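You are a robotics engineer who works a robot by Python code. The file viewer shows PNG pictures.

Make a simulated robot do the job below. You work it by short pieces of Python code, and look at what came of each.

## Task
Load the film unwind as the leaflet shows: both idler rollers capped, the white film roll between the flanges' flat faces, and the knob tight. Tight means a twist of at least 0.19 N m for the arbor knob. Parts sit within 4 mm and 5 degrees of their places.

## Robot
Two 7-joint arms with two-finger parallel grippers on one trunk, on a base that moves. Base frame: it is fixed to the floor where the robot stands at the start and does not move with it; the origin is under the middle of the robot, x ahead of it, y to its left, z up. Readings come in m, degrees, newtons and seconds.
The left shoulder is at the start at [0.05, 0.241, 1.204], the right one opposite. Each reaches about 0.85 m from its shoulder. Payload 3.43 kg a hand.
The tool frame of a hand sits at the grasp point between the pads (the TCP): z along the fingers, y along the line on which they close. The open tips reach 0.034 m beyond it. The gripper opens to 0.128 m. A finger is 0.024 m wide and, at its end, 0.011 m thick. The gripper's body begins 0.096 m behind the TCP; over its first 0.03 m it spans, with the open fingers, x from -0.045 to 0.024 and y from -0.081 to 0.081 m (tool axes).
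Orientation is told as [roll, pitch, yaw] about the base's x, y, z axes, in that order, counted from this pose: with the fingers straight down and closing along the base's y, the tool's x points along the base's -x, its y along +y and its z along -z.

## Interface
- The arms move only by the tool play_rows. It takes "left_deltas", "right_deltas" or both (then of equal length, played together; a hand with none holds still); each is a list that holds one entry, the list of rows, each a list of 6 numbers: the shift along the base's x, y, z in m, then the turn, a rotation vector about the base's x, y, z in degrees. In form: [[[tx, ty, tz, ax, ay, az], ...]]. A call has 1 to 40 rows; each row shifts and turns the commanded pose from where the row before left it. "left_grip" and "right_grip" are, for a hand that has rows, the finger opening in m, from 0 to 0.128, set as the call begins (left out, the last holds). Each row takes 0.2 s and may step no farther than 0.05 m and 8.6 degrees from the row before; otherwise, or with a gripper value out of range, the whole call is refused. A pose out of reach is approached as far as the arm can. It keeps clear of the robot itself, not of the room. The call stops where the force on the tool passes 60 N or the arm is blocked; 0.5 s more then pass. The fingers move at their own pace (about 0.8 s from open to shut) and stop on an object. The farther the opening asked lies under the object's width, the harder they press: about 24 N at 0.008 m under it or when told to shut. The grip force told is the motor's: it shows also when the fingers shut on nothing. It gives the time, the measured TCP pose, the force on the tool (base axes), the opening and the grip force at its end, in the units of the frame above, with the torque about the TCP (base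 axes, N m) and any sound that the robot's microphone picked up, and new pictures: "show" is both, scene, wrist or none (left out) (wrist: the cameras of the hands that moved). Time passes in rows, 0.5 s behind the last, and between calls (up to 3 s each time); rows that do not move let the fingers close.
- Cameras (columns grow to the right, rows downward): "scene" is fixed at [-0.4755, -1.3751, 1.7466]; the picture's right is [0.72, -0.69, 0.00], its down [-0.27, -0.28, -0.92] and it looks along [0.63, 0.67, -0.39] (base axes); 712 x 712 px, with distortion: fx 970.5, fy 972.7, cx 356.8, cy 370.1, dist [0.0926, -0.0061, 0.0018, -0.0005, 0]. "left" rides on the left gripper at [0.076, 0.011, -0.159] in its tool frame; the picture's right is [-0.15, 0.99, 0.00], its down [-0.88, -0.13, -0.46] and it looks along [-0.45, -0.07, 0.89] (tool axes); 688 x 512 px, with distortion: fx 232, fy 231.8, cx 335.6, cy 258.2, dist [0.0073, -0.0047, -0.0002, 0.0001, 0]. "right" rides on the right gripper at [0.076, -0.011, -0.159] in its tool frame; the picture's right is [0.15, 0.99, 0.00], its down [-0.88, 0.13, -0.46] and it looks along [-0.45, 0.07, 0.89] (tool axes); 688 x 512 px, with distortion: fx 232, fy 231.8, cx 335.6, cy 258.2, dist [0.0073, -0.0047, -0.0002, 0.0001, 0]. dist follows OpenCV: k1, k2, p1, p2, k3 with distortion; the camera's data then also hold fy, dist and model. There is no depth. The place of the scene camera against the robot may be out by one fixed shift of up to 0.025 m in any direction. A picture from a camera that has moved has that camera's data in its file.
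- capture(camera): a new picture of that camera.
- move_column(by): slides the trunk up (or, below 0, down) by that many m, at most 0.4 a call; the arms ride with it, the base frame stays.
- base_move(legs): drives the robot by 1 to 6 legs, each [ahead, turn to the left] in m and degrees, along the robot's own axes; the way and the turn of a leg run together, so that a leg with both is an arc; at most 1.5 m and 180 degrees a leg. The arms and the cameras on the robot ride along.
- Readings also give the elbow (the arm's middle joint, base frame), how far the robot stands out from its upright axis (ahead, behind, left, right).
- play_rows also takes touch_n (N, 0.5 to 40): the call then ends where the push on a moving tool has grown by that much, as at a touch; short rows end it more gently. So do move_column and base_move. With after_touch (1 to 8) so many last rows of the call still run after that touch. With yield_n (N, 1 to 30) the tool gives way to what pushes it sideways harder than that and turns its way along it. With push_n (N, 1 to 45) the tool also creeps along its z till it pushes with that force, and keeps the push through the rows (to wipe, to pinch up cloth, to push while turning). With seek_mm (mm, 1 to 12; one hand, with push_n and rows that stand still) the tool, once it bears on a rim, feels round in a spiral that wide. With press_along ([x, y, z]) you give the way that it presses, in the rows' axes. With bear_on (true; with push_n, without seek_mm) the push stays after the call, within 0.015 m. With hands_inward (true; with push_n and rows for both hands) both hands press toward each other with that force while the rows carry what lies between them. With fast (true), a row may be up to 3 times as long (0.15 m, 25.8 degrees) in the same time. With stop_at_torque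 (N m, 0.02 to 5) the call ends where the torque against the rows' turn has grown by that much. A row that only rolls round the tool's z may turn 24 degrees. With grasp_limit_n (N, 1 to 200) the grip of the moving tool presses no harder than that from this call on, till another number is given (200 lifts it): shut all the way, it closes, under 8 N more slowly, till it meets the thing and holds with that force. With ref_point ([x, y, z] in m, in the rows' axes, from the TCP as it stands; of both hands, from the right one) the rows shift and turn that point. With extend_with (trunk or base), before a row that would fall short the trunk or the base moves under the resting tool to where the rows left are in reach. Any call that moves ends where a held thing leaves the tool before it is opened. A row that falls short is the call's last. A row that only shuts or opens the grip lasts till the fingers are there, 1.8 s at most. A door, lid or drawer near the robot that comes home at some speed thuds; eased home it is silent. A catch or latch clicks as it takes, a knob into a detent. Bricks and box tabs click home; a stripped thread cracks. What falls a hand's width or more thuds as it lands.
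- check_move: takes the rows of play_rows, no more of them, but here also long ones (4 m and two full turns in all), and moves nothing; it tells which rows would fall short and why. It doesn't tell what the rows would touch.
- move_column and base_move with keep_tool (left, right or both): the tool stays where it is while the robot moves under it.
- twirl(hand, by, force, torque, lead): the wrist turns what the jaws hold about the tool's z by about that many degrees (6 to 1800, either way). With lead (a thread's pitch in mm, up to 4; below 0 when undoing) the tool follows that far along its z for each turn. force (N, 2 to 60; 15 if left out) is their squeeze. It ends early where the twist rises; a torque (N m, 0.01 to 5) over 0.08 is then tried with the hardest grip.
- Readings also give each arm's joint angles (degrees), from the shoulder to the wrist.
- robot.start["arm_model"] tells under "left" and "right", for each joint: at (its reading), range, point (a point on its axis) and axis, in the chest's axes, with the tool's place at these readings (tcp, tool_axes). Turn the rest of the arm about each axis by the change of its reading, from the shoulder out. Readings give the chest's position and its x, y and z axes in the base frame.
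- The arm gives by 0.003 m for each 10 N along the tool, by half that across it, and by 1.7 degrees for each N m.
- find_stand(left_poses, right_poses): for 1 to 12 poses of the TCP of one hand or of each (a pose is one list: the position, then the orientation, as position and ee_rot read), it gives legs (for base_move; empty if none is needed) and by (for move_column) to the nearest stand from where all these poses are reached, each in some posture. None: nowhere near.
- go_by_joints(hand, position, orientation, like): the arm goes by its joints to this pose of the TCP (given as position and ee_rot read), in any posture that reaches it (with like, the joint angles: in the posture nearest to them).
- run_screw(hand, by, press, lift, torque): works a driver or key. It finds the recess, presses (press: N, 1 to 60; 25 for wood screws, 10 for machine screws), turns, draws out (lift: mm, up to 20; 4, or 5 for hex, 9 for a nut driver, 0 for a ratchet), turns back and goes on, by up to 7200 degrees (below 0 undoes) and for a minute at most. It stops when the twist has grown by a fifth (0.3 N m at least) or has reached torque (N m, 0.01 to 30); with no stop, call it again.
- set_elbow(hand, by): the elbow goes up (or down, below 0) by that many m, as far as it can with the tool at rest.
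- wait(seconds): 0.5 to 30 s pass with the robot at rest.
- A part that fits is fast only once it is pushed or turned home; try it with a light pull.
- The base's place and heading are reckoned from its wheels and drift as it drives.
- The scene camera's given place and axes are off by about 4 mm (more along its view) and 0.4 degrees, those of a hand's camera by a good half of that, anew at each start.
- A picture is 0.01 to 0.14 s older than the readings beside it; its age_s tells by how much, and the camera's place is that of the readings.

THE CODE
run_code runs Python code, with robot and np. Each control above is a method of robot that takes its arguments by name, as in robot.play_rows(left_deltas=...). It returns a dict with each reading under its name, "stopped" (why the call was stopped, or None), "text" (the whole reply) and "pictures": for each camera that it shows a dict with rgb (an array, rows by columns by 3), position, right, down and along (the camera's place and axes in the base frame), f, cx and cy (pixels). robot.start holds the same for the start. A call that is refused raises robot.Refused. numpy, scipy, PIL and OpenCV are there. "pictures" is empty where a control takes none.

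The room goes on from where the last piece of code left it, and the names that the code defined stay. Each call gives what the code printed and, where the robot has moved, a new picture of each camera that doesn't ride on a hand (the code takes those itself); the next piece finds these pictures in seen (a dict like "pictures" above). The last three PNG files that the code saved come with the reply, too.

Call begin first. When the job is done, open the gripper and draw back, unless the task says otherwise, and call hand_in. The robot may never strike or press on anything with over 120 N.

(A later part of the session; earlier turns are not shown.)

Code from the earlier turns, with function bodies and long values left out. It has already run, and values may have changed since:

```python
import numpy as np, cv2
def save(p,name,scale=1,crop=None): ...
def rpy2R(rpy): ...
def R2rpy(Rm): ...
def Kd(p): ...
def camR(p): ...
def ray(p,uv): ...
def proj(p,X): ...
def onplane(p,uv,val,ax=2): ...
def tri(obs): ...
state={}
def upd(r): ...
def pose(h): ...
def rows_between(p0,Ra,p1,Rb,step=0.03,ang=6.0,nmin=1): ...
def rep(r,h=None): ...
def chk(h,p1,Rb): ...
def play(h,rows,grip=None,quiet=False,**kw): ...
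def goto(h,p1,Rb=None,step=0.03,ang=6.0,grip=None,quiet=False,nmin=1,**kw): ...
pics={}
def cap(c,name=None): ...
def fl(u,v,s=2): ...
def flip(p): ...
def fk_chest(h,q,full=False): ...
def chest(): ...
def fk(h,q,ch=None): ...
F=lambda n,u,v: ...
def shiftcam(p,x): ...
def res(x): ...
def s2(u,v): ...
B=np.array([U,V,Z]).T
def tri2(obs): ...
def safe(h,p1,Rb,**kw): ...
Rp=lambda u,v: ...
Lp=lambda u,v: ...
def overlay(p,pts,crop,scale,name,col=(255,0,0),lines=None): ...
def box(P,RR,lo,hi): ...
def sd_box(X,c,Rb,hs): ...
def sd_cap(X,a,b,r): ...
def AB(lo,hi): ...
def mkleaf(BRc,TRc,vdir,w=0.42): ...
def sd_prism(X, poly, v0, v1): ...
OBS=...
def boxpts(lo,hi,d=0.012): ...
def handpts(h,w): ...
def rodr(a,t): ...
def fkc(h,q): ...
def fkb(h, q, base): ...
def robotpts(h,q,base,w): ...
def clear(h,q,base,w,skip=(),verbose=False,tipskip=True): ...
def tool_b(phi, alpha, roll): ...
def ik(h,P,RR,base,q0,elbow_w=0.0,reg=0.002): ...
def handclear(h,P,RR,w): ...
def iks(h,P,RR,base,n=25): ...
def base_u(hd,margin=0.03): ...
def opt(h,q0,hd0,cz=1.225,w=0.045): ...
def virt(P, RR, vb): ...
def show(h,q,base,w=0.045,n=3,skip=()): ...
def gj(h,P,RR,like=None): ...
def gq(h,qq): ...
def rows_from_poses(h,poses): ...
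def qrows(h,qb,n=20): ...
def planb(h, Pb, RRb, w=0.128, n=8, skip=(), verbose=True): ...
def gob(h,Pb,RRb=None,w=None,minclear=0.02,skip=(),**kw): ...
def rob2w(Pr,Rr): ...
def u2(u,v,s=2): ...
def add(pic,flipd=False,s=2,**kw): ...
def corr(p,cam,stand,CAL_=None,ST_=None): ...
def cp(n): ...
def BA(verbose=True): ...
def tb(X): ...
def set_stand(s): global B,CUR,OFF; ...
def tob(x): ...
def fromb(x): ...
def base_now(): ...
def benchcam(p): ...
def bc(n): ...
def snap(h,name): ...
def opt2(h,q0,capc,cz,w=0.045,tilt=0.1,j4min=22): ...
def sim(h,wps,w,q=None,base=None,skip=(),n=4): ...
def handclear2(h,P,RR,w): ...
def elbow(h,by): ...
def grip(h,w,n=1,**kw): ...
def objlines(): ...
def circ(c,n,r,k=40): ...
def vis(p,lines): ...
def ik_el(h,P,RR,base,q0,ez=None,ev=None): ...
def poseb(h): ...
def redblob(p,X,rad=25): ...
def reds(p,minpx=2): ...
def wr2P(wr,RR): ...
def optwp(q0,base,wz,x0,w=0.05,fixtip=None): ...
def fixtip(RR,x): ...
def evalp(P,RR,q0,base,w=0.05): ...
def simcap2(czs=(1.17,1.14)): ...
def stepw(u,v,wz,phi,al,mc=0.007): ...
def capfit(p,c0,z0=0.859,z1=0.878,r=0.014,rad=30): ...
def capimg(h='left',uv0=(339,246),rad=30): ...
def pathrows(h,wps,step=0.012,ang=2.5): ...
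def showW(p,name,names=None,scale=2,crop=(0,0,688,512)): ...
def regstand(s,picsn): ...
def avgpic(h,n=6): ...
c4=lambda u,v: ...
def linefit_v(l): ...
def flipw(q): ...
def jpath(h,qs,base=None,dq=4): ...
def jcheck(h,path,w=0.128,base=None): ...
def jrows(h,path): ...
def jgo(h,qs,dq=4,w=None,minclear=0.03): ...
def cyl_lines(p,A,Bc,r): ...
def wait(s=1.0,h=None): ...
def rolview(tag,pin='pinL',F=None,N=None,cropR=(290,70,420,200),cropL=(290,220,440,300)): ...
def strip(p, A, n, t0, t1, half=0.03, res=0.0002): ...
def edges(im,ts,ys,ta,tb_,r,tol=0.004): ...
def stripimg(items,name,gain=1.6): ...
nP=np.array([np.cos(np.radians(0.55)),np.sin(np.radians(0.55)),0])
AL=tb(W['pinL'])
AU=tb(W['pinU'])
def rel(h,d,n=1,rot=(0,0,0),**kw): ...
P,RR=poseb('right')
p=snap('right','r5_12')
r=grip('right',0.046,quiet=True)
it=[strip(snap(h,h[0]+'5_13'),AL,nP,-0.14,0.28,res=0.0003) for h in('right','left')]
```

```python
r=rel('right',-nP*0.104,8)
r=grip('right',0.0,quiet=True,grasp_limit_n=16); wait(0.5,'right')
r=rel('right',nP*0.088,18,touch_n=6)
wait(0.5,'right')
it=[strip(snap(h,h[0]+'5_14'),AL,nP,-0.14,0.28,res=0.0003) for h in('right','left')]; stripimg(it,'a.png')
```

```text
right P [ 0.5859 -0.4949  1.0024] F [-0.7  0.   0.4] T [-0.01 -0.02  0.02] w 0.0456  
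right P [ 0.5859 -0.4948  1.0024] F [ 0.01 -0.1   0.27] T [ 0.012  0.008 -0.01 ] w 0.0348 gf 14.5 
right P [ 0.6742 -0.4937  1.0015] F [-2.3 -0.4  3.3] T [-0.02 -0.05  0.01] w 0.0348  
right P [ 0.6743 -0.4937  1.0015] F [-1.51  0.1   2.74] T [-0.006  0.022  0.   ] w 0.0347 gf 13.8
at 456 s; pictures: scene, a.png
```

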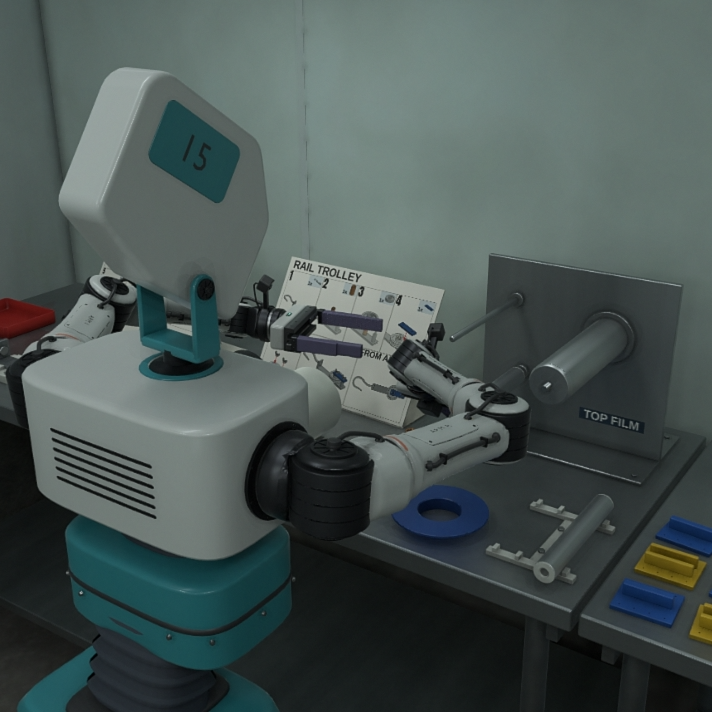

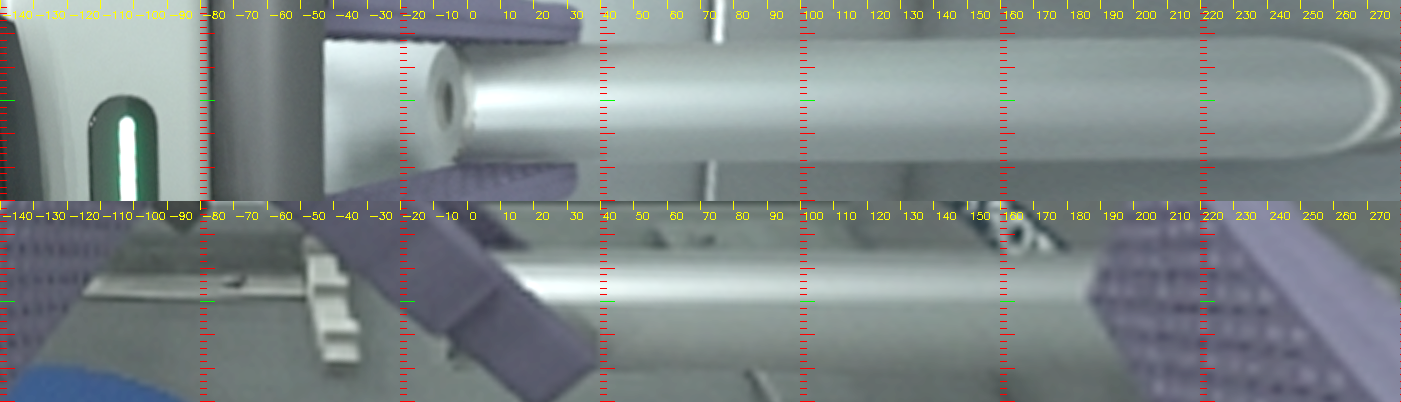

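```python
r=rel('right',[0,0,0.0004],1)
r=rel('right',nP*0.026,20,touch_n=5)
wait(0.5,'right')
it=[strip(snap(h,h[0]+'5_15'),AL,nP,-0.06,0.30,res=0.0003) for h in('right','left')]; stripimg(it,'a.png')
```

```text
right P [ 0.6743 -0.4937  1.0015] F [-2.1  0.4  3. ] T [-0.01  0.01  0.02] w 0.0347  
right p [0.7744, -0.342, 1.003] rot [0.1, 48.2, -167.8] F [-0.6, -1.2, -0.8] T [0.02, -0.19, -0.11] w 0.0349 gf 13.3 J [83.7, 10.1, -89.9, 64.0, 41.8, -60.8, -113.8]
STOPPED stopped in row 17 (right hand): the force on the tool changed by as much as was asked; the commanded pose now lies on the row's line, as far along as the tool got
  | right joints allow a turn about the tool's z of: [280.0, -70.0] | stops so far: 1 | stopped in row 17 (right hand): the force on the tool changed by as much as was asked; the commanded pose now lies on the row's line, as far along as the tool got
right P [ 0.6915 -0.4929  1.003 ] F [-0.8 -1.1 -0.8] T [-0.02 -0.19 -0.11] w 0.0349  stopped in row 17 (right hand): the force on the tool changed by as much as was asked; the commanded pose now lies on the row's line, as far along as the tool got
right P [ 0.6915 -0.4929  1.003 ] F [-0.08 -0.36  0.22] T [-0.041 -0.053  0.02 ] w 0.0349 gf 13.5
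at 461 s; pictures: scene, a.png
```

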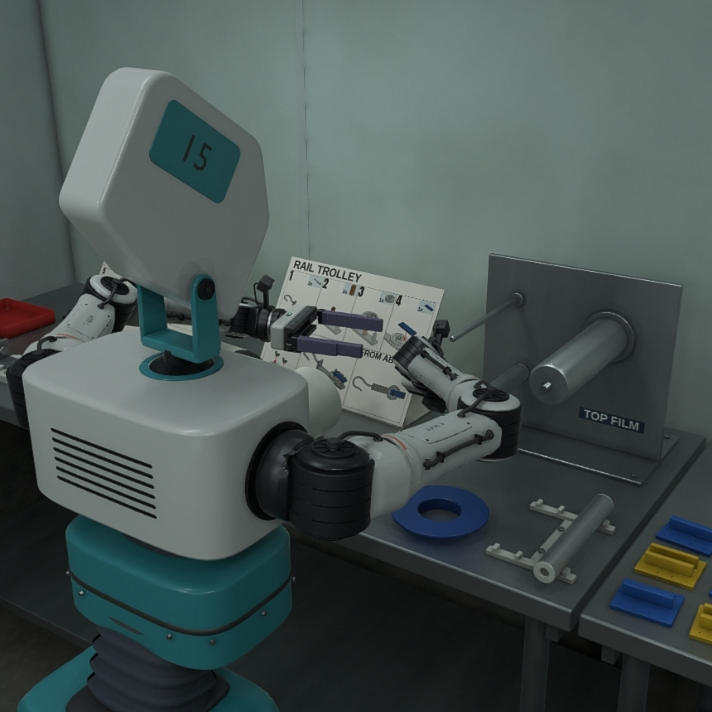

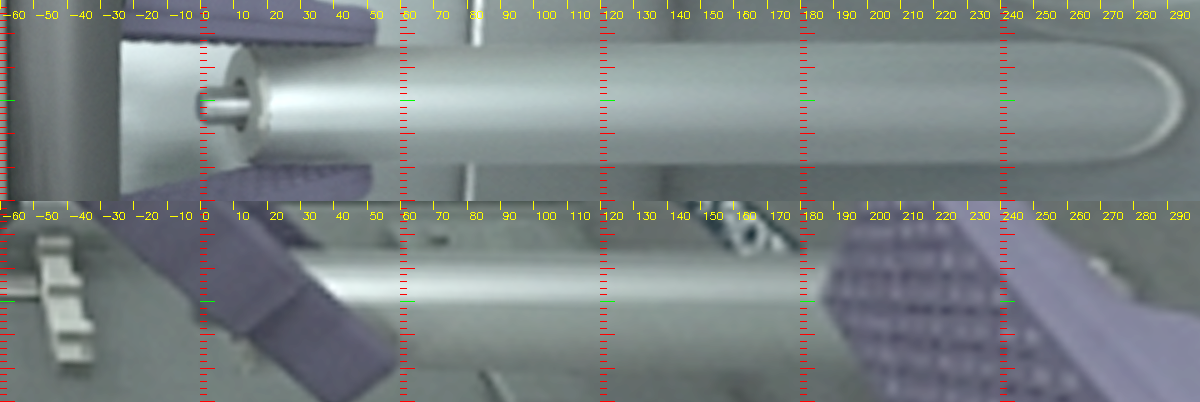

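```python
r=rel('right',nP*0.002,4); wait(0.5,'right')
```

```text
right P [ 0.6915 -0.4927  1.0031] F [-7.7 -1.   0.6] T [-0.02 -0.09 -0.09] w 0.0349  
right P [ 0.6915 -0.4927  1.0031] F [-7.1  -1.14  0.06] T [ 0.   0.  -0.1] w 0.0349 gf 14.1
at 463 s; pictures: scene
```

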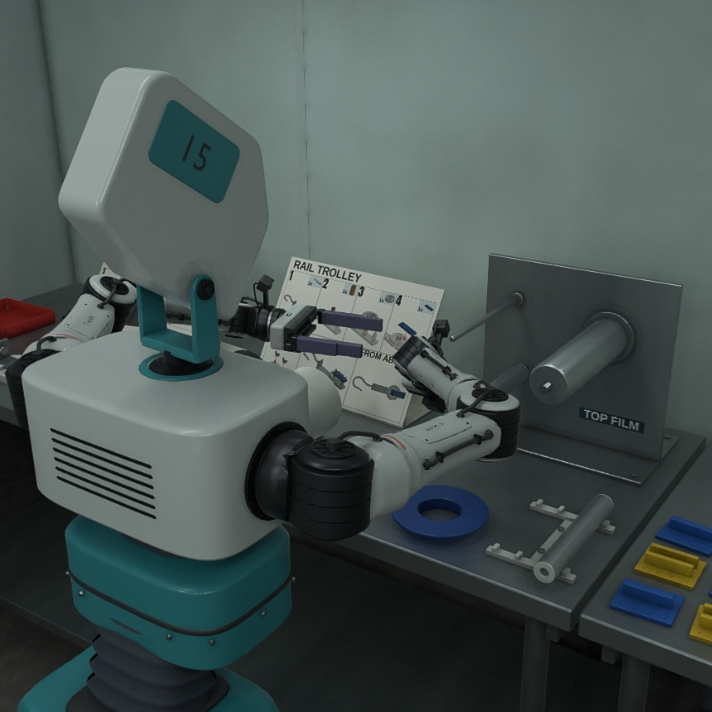

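```python
r=rel('right',-nP*0.0015,1)
r=grip('right',0.052,quiet=True,grasp_limit_n=200)
r=rel('right',-nP*0.12,8)
p=snap('left','l5_16'); save(p,'b.png',4,(230,200,450,320))
seg=lambda a,b,r:(lambda X:np.linalg.norm(X-(np.array(a)+np.clip((X-a)@(np.array(b)-a)/np.sum((np.array(b)-a)**2),0,1)[:,None]*(np.array(b)-a)),axis=1)-r)
OBS['pinL']=seg(np.array([0.690,-0.4936,0.991]),np.array([0.936,-0.491,0.991]),0.018)
OBS['pinU']=seg(np.array([0.680,-0.4727,1.140]),np.array([0.936,-0.471,1.140]),0.006)
R48=tool_b(0.9,48,0); PgB=np.array([0.569,-0.7670,0.899])
r=gob('right',[0.55,-0.64,1.0],R48,quiet=True)
r=gob('right',PgB+[0,0,0.045],R48,quiet=True)
p=snap('right','r5_16'); P,RR=poseb('right')
overlay(p,[P],(200,60,480,340),4,'a.png',lines=vis(p,cyl_lines(p,[0.4573,-0.7686,0.887],[0.708,-0.7646,0.887],0.018)))
```

```text
right P [ 0.6915 -0.4927  1.0031] F [-4.2 -0.4  1.1] T [-0.01 -0.06 -0.07] w 0.0349  
right P [ 0.5733 -0.4946  1.0026] F [-0.  -0.5 -0.5] T [-0.03  0.03 -0.04] w 0.0516  
plan: worst (0.069, 'pinL', 'tip', 0.12) err 0.0 0.0   [  82.   48.  -92.  114.   36.  -69. -104.] elb [ 0.2363 -0.9083  1.1848] [('arbor', 0.116, 'tip'), ('pinL', 0.135, 'tip'), ('table', 0.178, 'box')]
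   [  82.   48.  -92.  114.   35.  -68. -103.] elb [ 0.2376 -0.905   1.1866] [('arbor', 0.113, 'tip'), ('pinL', 0.132, 'tip'), ('table', 0.178, 'box')]
plan: worst (0.119, 'arbor', 'tip', 0.12) err 0.0 0.0   [  77.   63.  -95.  105.   35.  -46. -114.] elb [ 0.171  -0.9554  1.1817] [('table', 0.122, 'box'), ('arbor', 0.143, 'cam'), ('pinL', 0.241, 'tip')]
   [  76.   63.  -94.  106.   34.  -46. -114.] elb [ 0.1691 -0.9562  1.1797] [('table', 0.122, 'box'), ('arbor', 0.144, 'cam'), ('pinL', 0.242, 'tip')]
at 469 s; pictures: scene, b.png, a.png
```

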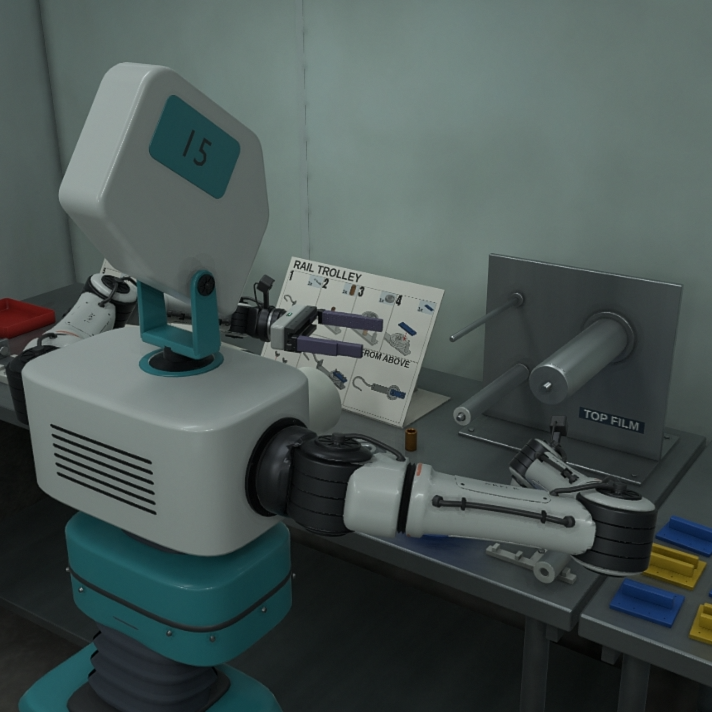

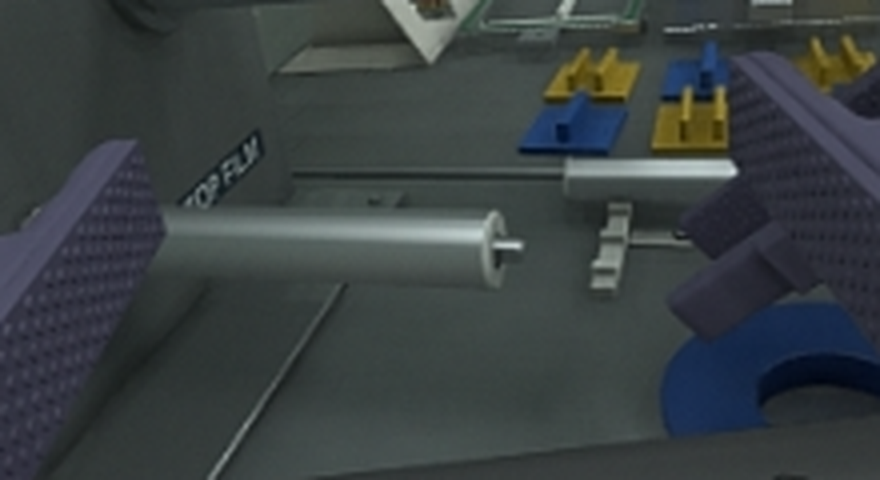

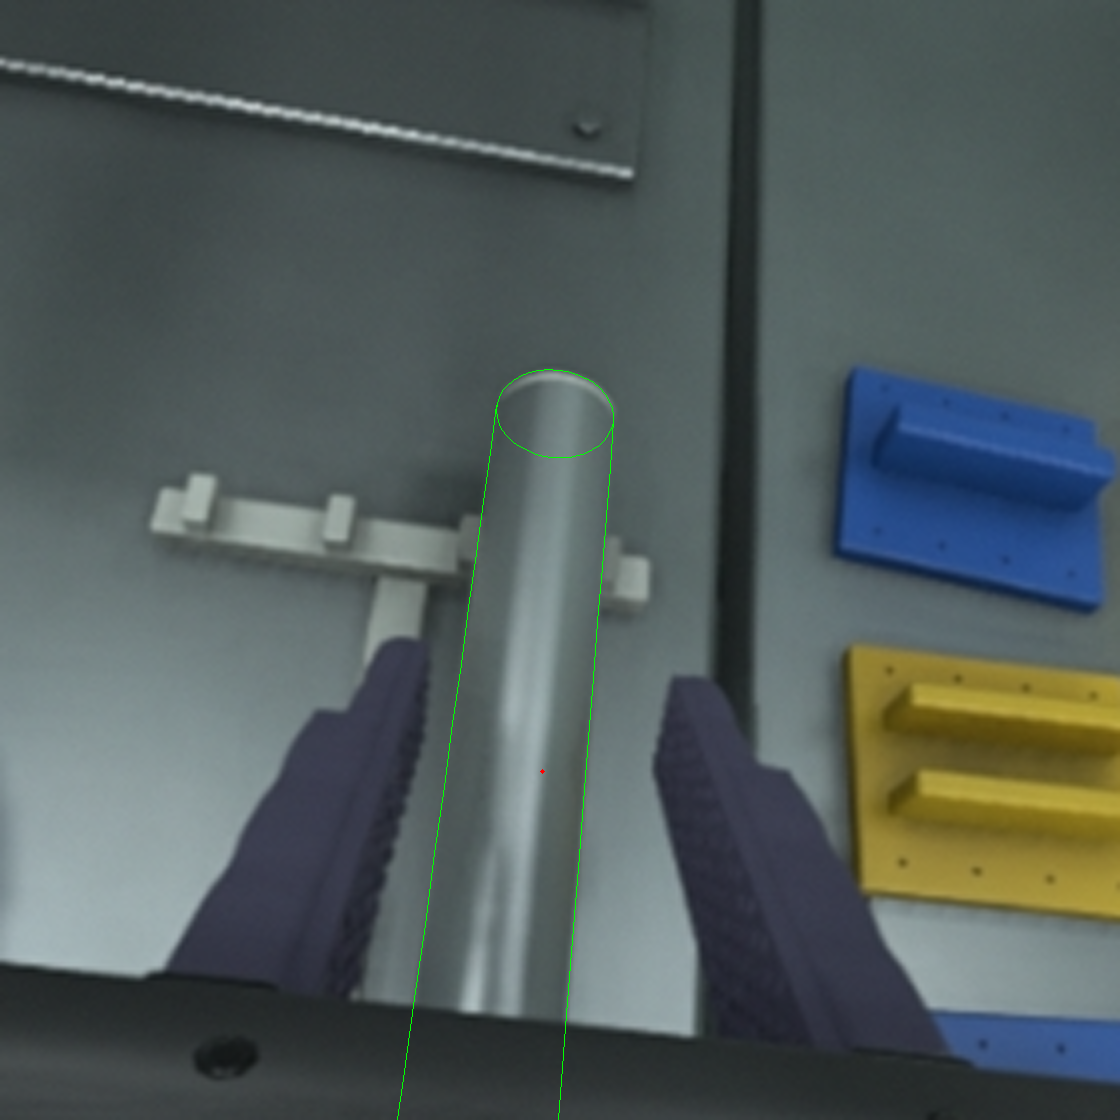

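```python
r=gob('right',PgB,R48,step=0.006,touch_n=4,quiet=True); assert not r['stopped']
r=grip('right',0.0,quiet=True); wait(0.5,'right')
Pg,Rg=poseb('right'); p0=snap('right','r5_17')
rolF=Rg.T@(np.array([0.708,-0.7648,0.887])-Pg); rolN=Rg.T@(np.array([0.458,-0.7686,0.887])-Pg)
r=rel('right',[0,0,0.024],8); wait(1.0,'right'); p1=snap('right','r5_18')
crop=(290,100,410,320)
im=np.hstack([pics[k]['rgb'][crop[1]:crop[3],crop[0]:crop[2]] for k in('r5_6','r5_17','r5_18')]); save(im,'a.png',4)
```

```text
plan: worst (0.077, 'table', 'box', 1.0) err 0.0 0.0   [  70.   61.  -95.  101.   27.  -42. -109.] elb [ 0.1758 -0.9488  1.1612] [('table', 0.077, 'box'), ('arbor', 0.143, 'cam'), ('standbase', 0.239, 'tip')]
   [  70.   60.  -94.  101.   28.  -42. -109.] elb [ 0.1774 -0.9477  1.1602] [('table', 0.076, 'box'), ('arbor', 0.141, 'cam'), ('standbase', 0.237, 'tip')]
right P [ 0.5693 -0.7662  0.9004] F [-0.38  0.96 -0.01] T [-0.004 -0.071 -0.08 ] w 0.0344 gf 24.1 
right P [ 0.5693 -0.7658  0.922 ] F [ 0.1 -0.7 -2. ] T [-0.02  0.05  0.02] w 0.0344  
right P [ 0.5693 -0.7659  0.9218] F [-0.   -0.16 -2.24] T [-0.02   0.004 -0.03 ] w 0.0344 gf 23.7
at 476 s; pictures: scene, a.png
```

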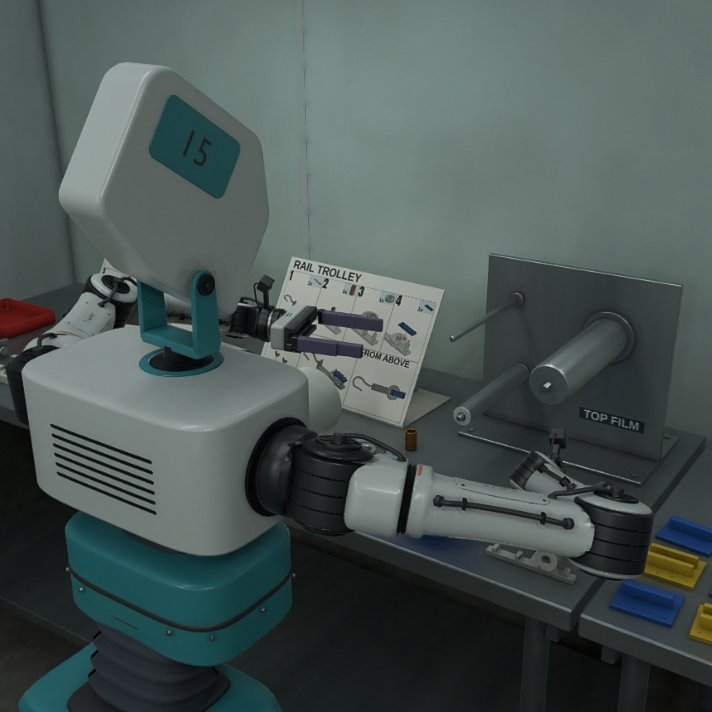

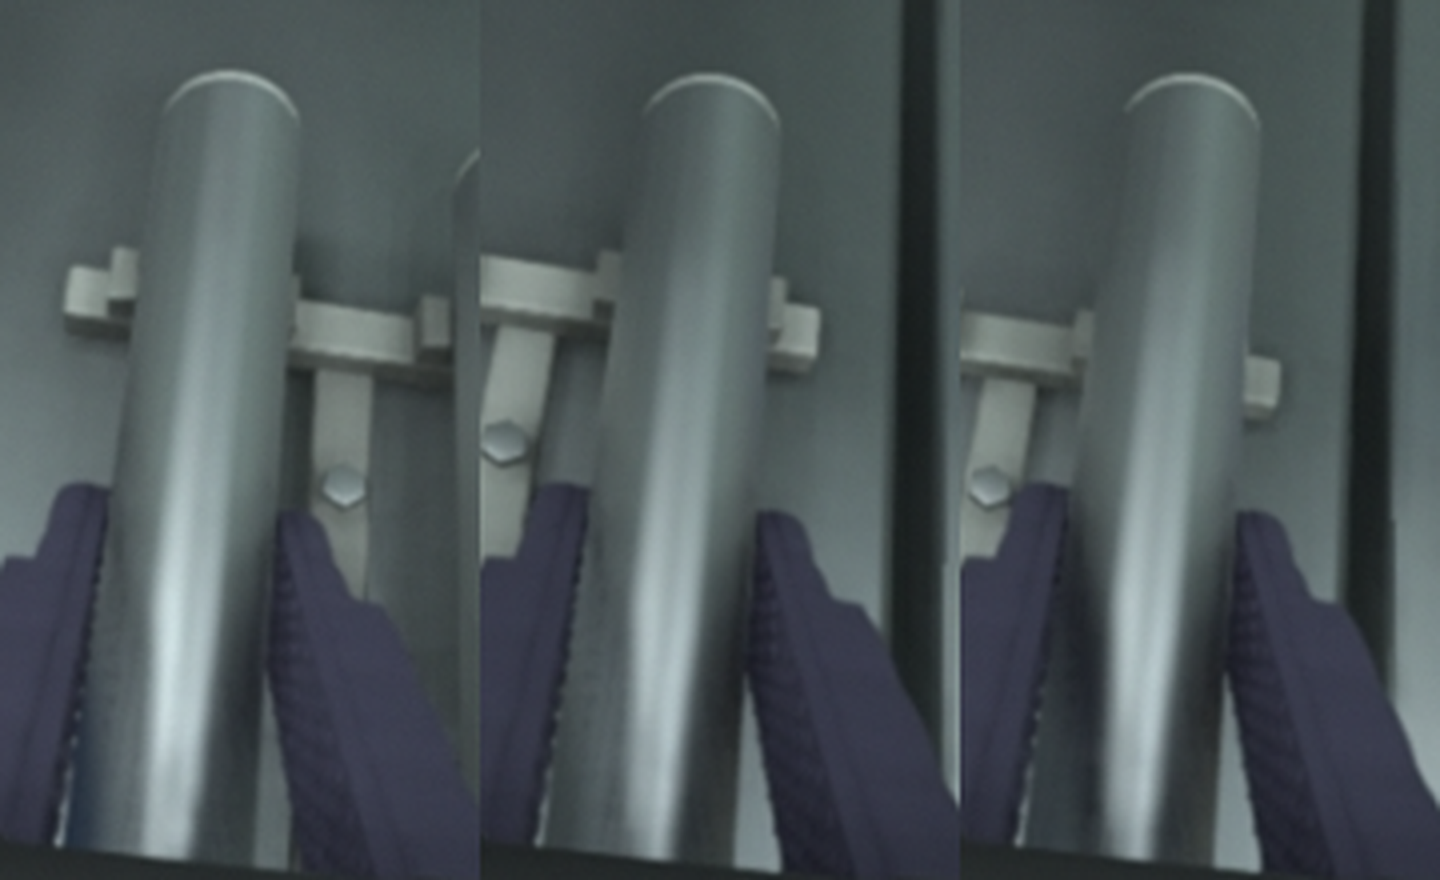

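```python
Rin=tool_b(0.55,48,0)
Pt=np.array([0.661,-0.4725,1.1395])-Rin@rolF; print(Pt)
r=gob('right',[0.53,-0.75,0.96],Rin,step=0.012,quiet=True); assert not r['stopped']
r=gob('right',[0.50,-0.55,1.0],Rin,step=0.018,quiet=True); assert not r['stopped']
r=gob('right',Pt+[-0.015,0,0],Rin,step=0.015,quiet=True); assert not r['stopped']
r=gob('right',Pt,Rin,step=0.004,quiet=True)
wait(0.5)
it=[strip(snap(h,h[0]+'5_19'),AU,nP,-0.14,0.12) for h in('right','left')]; stripimg(it,'a.png'); print([s[3] for s in it])
```

```text
[ 0.5223 -0.4719  1.1527]
plan: worst (0.105, 'table', 'box', 0.12) err 0.0 0.0   [  75.   67.  -93.  116.   32.  -53. -110.] elb [ 0.1534 -0.9652  1.1836] [('table', 0.138, 'box'), ('arbor', 0.165, 'finger'), ('pinL', 0.247, 'tip')]
   [  75.   66.  -92.  116.   32.  -53. -110.] elb [ 0.1549 -0.9644  1.1825] [('table', 0.137, 'box'), ('arbor', 0.164, 'finger'), ('pinL', 0.245, 'tip')]
plan: worst (0.142, 'pinL', 'tip', 1.0) err 0.0 0.0   [ 78.  35. -90. 120.  31. -85. -93.] elb [ 0.2785 -0.8487  1.1659] [('pinL', 0.142, 'tip'), ('arbor', 0.174, 'tip'), ('table', 0.18, 'box')]
   [ 80.  34. -91. 119.  31. -85. -93.] elb [ 0.2799 -0.8468  1.1686] [('pinL', 0.141, 'tip'), ('arbor', 0.175, 'tip'), ('table', 0.18, 'box')]
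plan: worst (0.134, 'pinU', 'tip', 1.0) err 0.0 0.0   [ 95.  18. -78. 107.  50. -98. -98.] elb [ 0.3158 -0.7672  1.2478] [('pinU', 0.134, 'tip'), ('arbor', 0.189, 'tip'), ('pinL', 0.192, 'tip')]
   [ 95.  18. -78. 107.  50. -98. -99.] elb [ 0.3154 -0.769   1.2483] [('pinU', 0.132, 'tip'), ('arbor', 0.187, 'tip'), ('pinL', 0.192, 'tip')]
plan: worst (0.119, 'pinU', 'tip', 1.0) err 0.0 0.0   [  95.   18.  -78.  104.   50.  -96. -101.] elb [ 0.3164 -0.7658  1.2466] [('pinU', 0.119, 'tip'), ('arbor', 0.179, 'tip'), ('pinL', 0.181, 'tip')]
   [  95.   18.  -78.  105.   50.  -96. -100.] elb [ 0.3165 -0.7651  1.2466] [('pinU', 0.122, 'tip'), ('arbor', 0.182, 'tip'), ('pinL', 0.182, 'tip')]
left P [ 0.6319 -0.293   1.1209] F [-0.24 -0.07  0.27] T [-0.02   0.004  0.03 ] w 0.1276 gf 0.1 
right P [ 0.5186 -0.4706  1.1505] F [-0.1  -0.01 -2.43] T [0.004 0.02  0.02 ] w 0.0344 gf 24.2 
[array([-0.0096,  0.9961, -0.0883]), array([ 0.0018, -0.1867,  0.9824])]
at 486 s; pictures: scene, a.png
```

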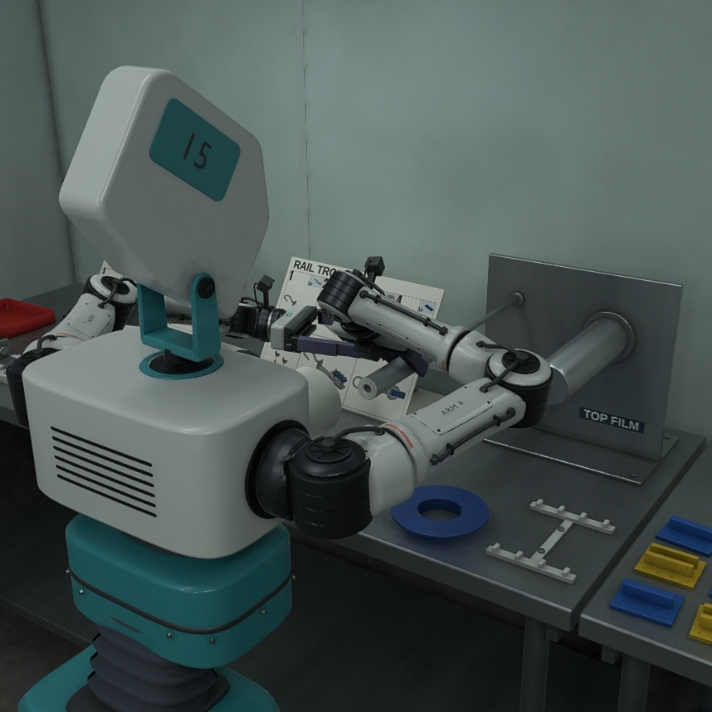

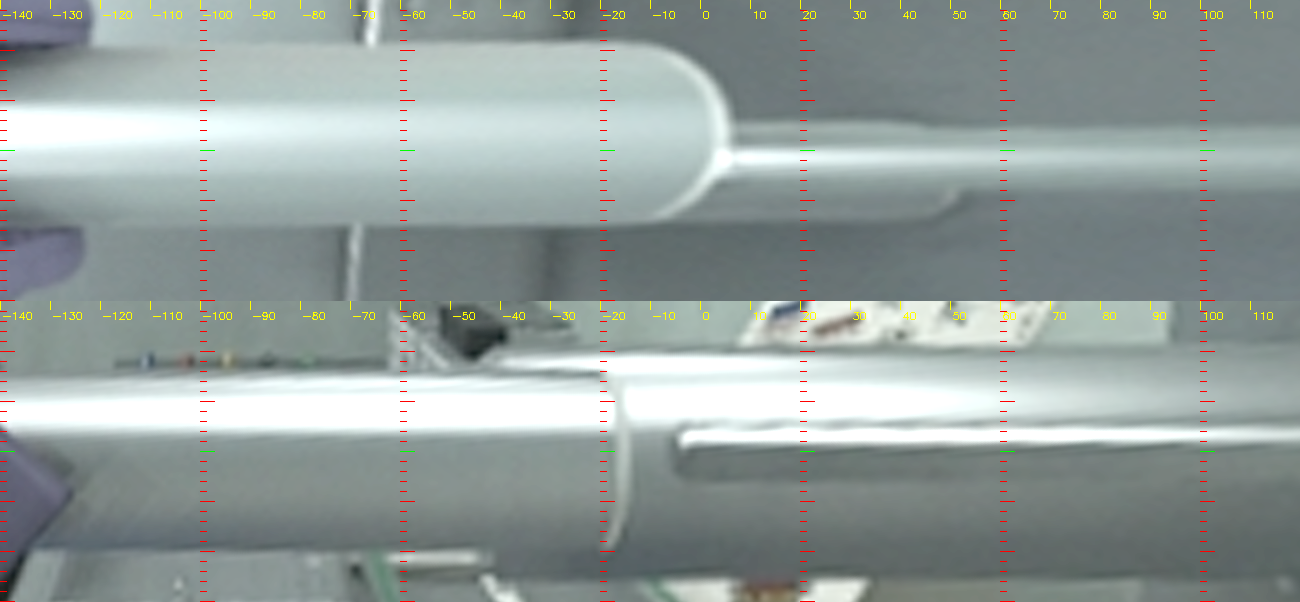

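```python
r=rel('right',[0.005,-0.0051,0.0005],3)
wait(0.5,'right')
it=[strip(snap(h,h[0]+'5_20'),AU,nP,-0.14,0.12) for h in('right','left')]; stripimg(it,'a.png')
```

```text
right P [ 0.5259 -0.4763  1.1523] F [-0.2  0.2 -3. ] T [-0.01  0.02  0.  ] w 0.0344  
right P [ 0.5259 -0.4763  1.1523] F [ 0.39  0.03 -2.  ] T [-0.022 -0.006 -0.02 ] w 0.0344 gf 24.1
at 487 s; pictures: scene, a.png
```

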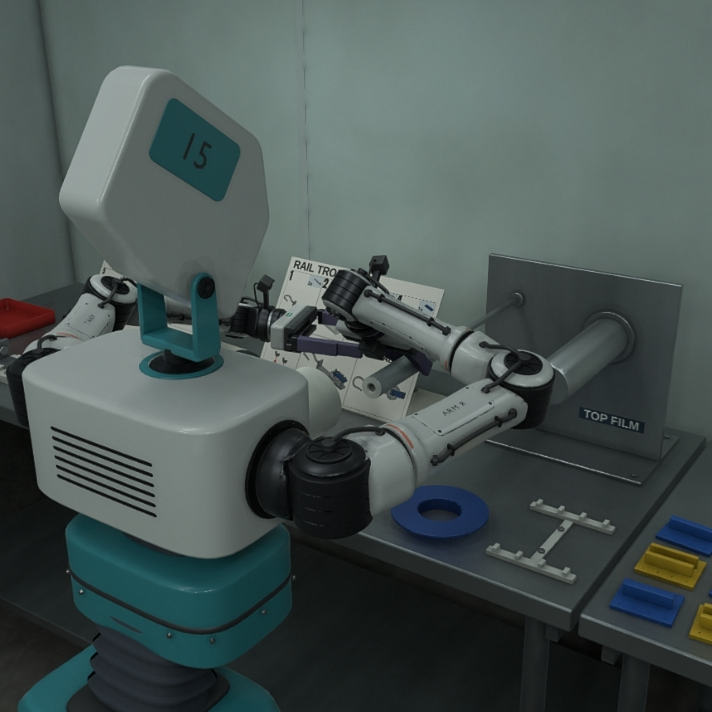

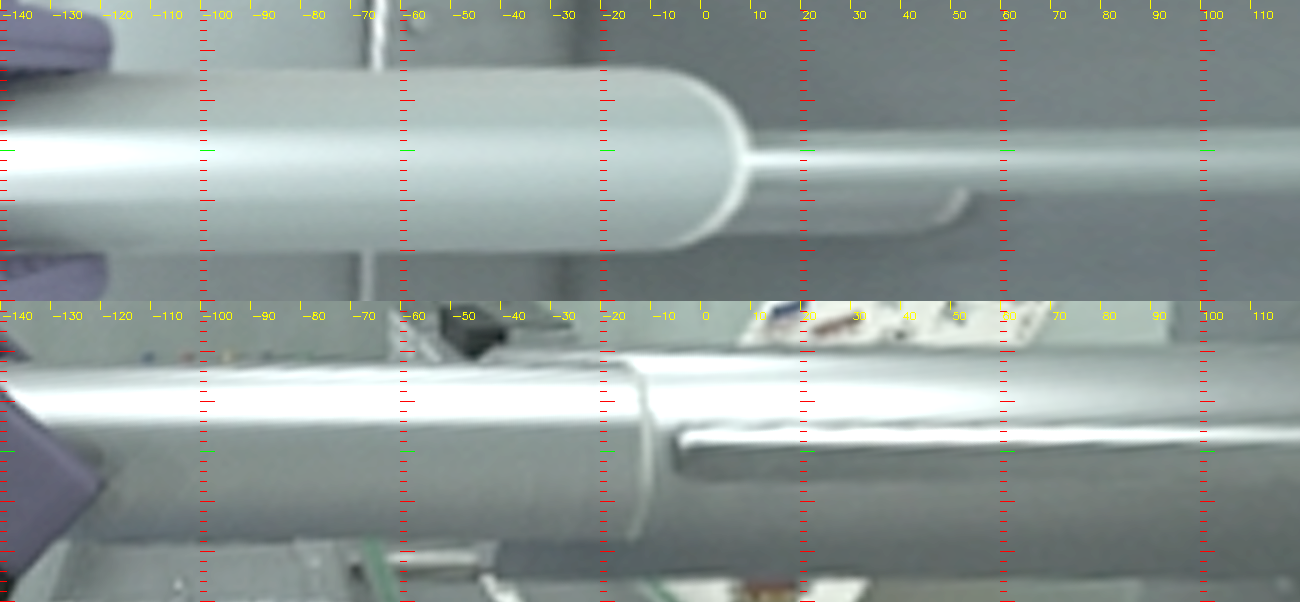

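```python
r=rel('right',nP*0.03,15,touch_n=3); wait(0.5,'right')
def feed(h,n,dist,step=0.03,touch=6,F0=np.array([0,0,0]),tol=1.5):
    done=0
    while done<dist-1e-4:
        d=min(step,dist-done); P0=poseb(h)[0]
        r=rel(h,n*d,max(2,int(d/0.004)),touch_n=touch); done+=float((poseb(h)[0]-P0)@n) if r['stopped'] else d
        r2=robot.wait(seconds=0.5); upd(r2); F=B.T@np.array(r2[h+'_mean force'])-F0; print('   F',np.round(F,1),'done',round(done,4))
        if r['stopped']: return False
        Fl=F-n*(F@n)
        if np.linalg.norm(Fl)>tol: rel(h,Fl*0.00022,1)
    return True
if not r['stopped']: print(feed('right',nP,0.13,F0=np.array([0,0,-1.2])))
it=[strip(snap(h,h[0]+'5_21'),AU,nP,-0.14,0.28,res=0.0003) for h in('right','left')]; stripimg(it,'a.png')
```

```text
right P [ 0.5566 -0.4766  1.1505] F [ 0.7  0.2 -1.8] T [0.   0.02 0.04] w 0.0344  
right P [ 0.5566 -0.4766  1.1505] F [ 0.01  0.82 -2.53] T [0.008 0.039 0.03 ] w 0.0344 gf 23.6 
right P [ 0.5861 -0.4755  1.1517] F [-0.6  2.2 -2.9] T [0.02 0.12 0.22] w 0.0344  
   F [-0.7  2.4 -1.8] done 0.03
right P [ 0.586  -0.474   1.1522] F [-0.5  0.8 -2.2] T [-0.02  0.02  0.13] w 0.0344  
right P [ 0.6159 -0.4742  1.1529] F [-0.3  1.2 -2.4] T [-0.01  0.01  0.18] w 0.0344  
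   F [ 0.2  1.9 -0.8] done 0.06
right P [ 0.6159 -0.4743  1.1529] F [ 0.2  0.9 -3. ] T [-0.    0.03  0.12] w 0.0344  
right P [ 0.6462 -0.474   1.1518] F [-1.2  1.3 -2.8] T [0.05 0.06 0.03] w 0.0344  
   F [ 0.2  0.5 -1.1] done 0.09
right P [ 0.6768 -0.4753  1.1522] F [-0.7  1.6 -1.6] T [ 0.02 -0.01  0.05] w 0.0344  
   F [ 0.2  1.6 -1.1] done 0.12
right P [ 0.6768 -0.4753  1.1522] F [ 0.3  2.1 -2.7] T [0.05 0.03 0.1 ] w 0.0344  
right P [ 0.6857 -0.4739  1.1515] F [ 1.1  1.5 -1.3] T [0.06 0.07 0.1 ] w 0.0344  
   F [ 0.2  2.1 -0.7] done 0.13
right P [ 0.6855 -0.4739  1.1514] F [ 0.4  2.3 -2.2] T [ 0.04 -0.08  0.16] w 0.0344  
True
at 503 s; pictures: scene, a.png
```

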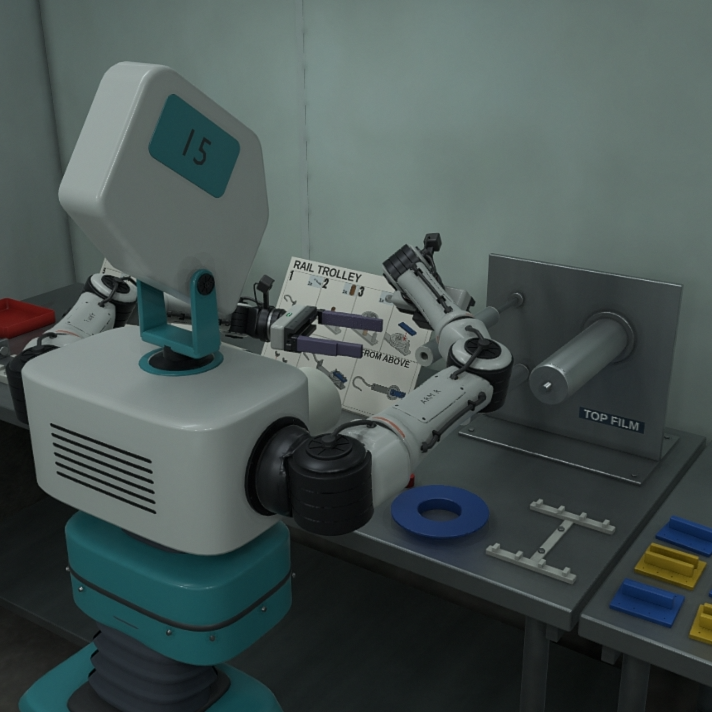

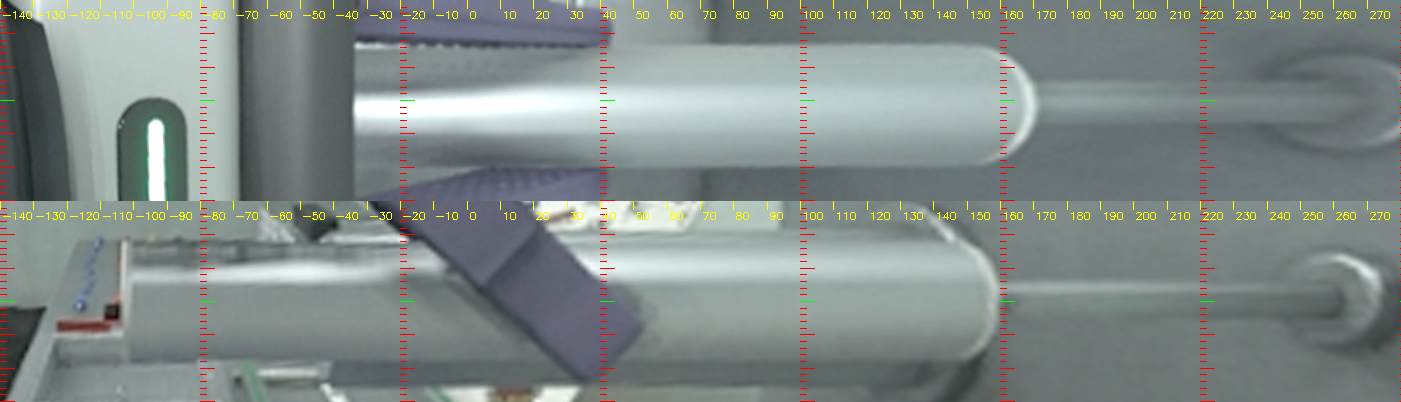

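```python
r=grip('right',0.046,quiet=True)
r=rel('right',-nP*0.105+[0,0.0002,0],8,rot=(0,0,0.25))
r=grip('right',0.0,quiet=True,grasp_limit_n=16); wait(0.5,'right')
ok=feed('right',nP,0.09,touch=7)
if ok:
    r=rel('right',nP*0.03,24,touch_n=6); wait(0.5,'right')
it=[strip(snap(h,h[0]+'5_22'),AU,nP,-0.06,0.30,res=0.0003) for h in('right','left')]; stripimg(it,'a.png')
```

```text
right P [ 0.5802 -0.4729  1.1521] F [-0.6  0.2  0.5] T [-0.01 -0.02 -0.03] w 0.0454  
right P [ 0.5801 -0.4741  1.1512] F [ 0.09  0.14 -0.03] T [-0.02   0.004 -0.03 ] w 0.035 gf 14.3 
right P [ 0.6109 -0.4736  1.1516] F [-0.1  0.2  0.7] T [0.   0.05 0.03] w 0.0349  
   F [ 0.2  0.3 -0. ] done 0.03
right P [ 0.64   -0.4736  1.1509] F [-0.8  0.7  0.5] T [ 0.01 -0.07 -0.03] w 0.0349  
   F [-1.2  0.3 -0.2] done 0.06
right P [ 0.6706 -0.4741  1.1508] F [-0.5  0.   2. ] T [-0.02 -0.05 -0.06] w 0.0349  
   F [ 0.2 -1.   2.2] done 0.09
right P [ 0.6706 -0.474   1.1508] F [-0.2 -1.3  2.2] T [0.   0.01 0.  ] w 0.0349  
right p [0.7709, -0.3217, 1.1528] rot [0.0, 48.0, -168.0] F [-1.4, -2.2, 0.8] T [0.0, 0.02, -0.09] w 0.0347 gf 12.9 J [94.6, 5.3, -79.1, 58.8, 49.7, -72.7, -125.2]
STOPPED stopped in row 19 (right hand): the force on the tool changed by as much as was asked; the commanded pose now lies on the row's line, as far along as the tool got
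  | right joints allow a turn about the tool's z of: [310.0, -50.0] | stops so far: 1 | stopped in row 19 (right hand): the force on the tool changed by as much as was asked; the commanded pose now lies on the row's line, as far along as the tool got
right P [ 0.6921 -0.4724  1.1528] F [-1.8 -1.9  0.8] T [ 0.    0.02 -0.09] w 0.0347  stopped in row 19 (right hand): the force on the tool changed by as much as was asked; the commanded pose now lies on the row's line, as far along as the tool got
right P [ 0.6921 -0.4724  1.1527] F [-2.42 -1.39  0.39] T [-0.023  0.035 -0.06 ] w 0.0347 gf 12.9
at 520 s; pictures: scene, a.png
```

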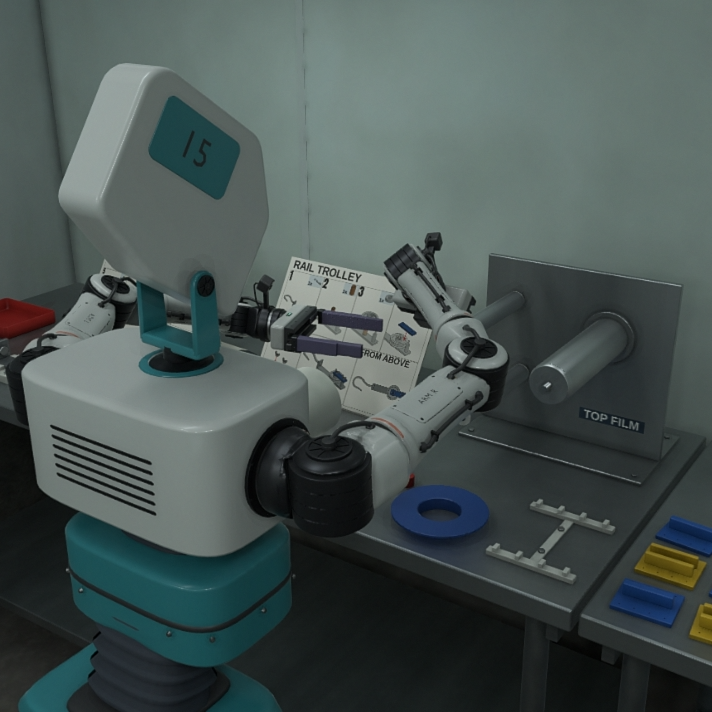

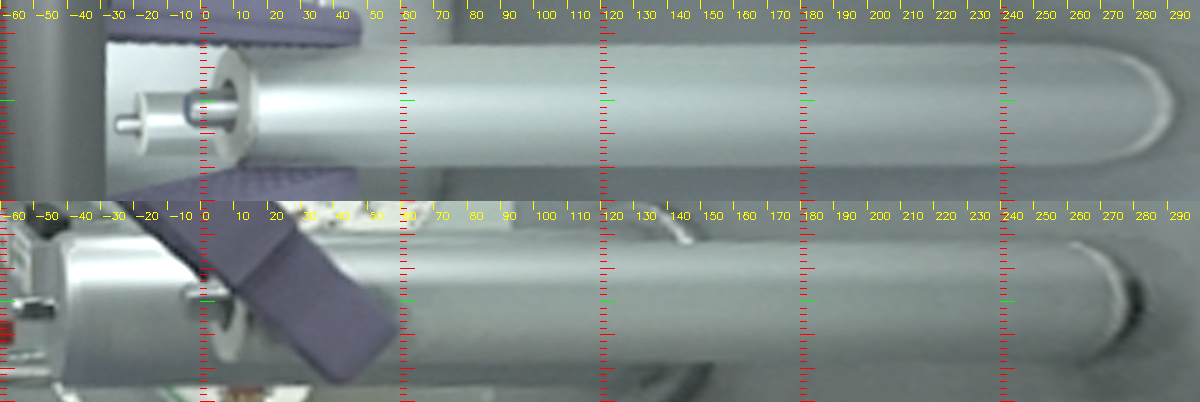

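```python
r=rel('right',nP*0.0015,3); wait(0.5,'right')
r=rel('right',-nP*0.0012,1)
r=grip('right',0.052,quiet=True,grasp_limit_n=200)
r=rel('right',-nP*0.13,8)
OBS['pinU']=seg(np.array([0.688,-0.4735,1.140]),np.array([0.936,-0.471,1.140]),0.018)
p=snap('left','l5_23'); save(p,'b.png',4,(180,140,450,320))
p=snap('right','r5_23'); save(p,'a.png',2)
```

```text
right P [ 0.6921 -0.4724  1.1528] F [-4.9 -0.8 -0.5] T [-0.    0.03 -0.15] w 0.0347  
right P [ 0.6921 -0.4724  1.1528] F [-5.51 -2.04  0.  ] T [-0.026 -0.025 -0.14 ] w 0.0347 gf 13.4 
right P [ 0.6921 -0.4724  1.1527] F [-2.6 -0.9 -0.3] T [-0.06  0.09 -0.07] w 0.0347  
right P [ 0.5612 -0.476   1.1527] F [ 0.5 -0.3 -0.2] T [ 0.01 -0.   -0.02] w 0.0518
at 525 s; pictures: scene, b.png, a.png
```

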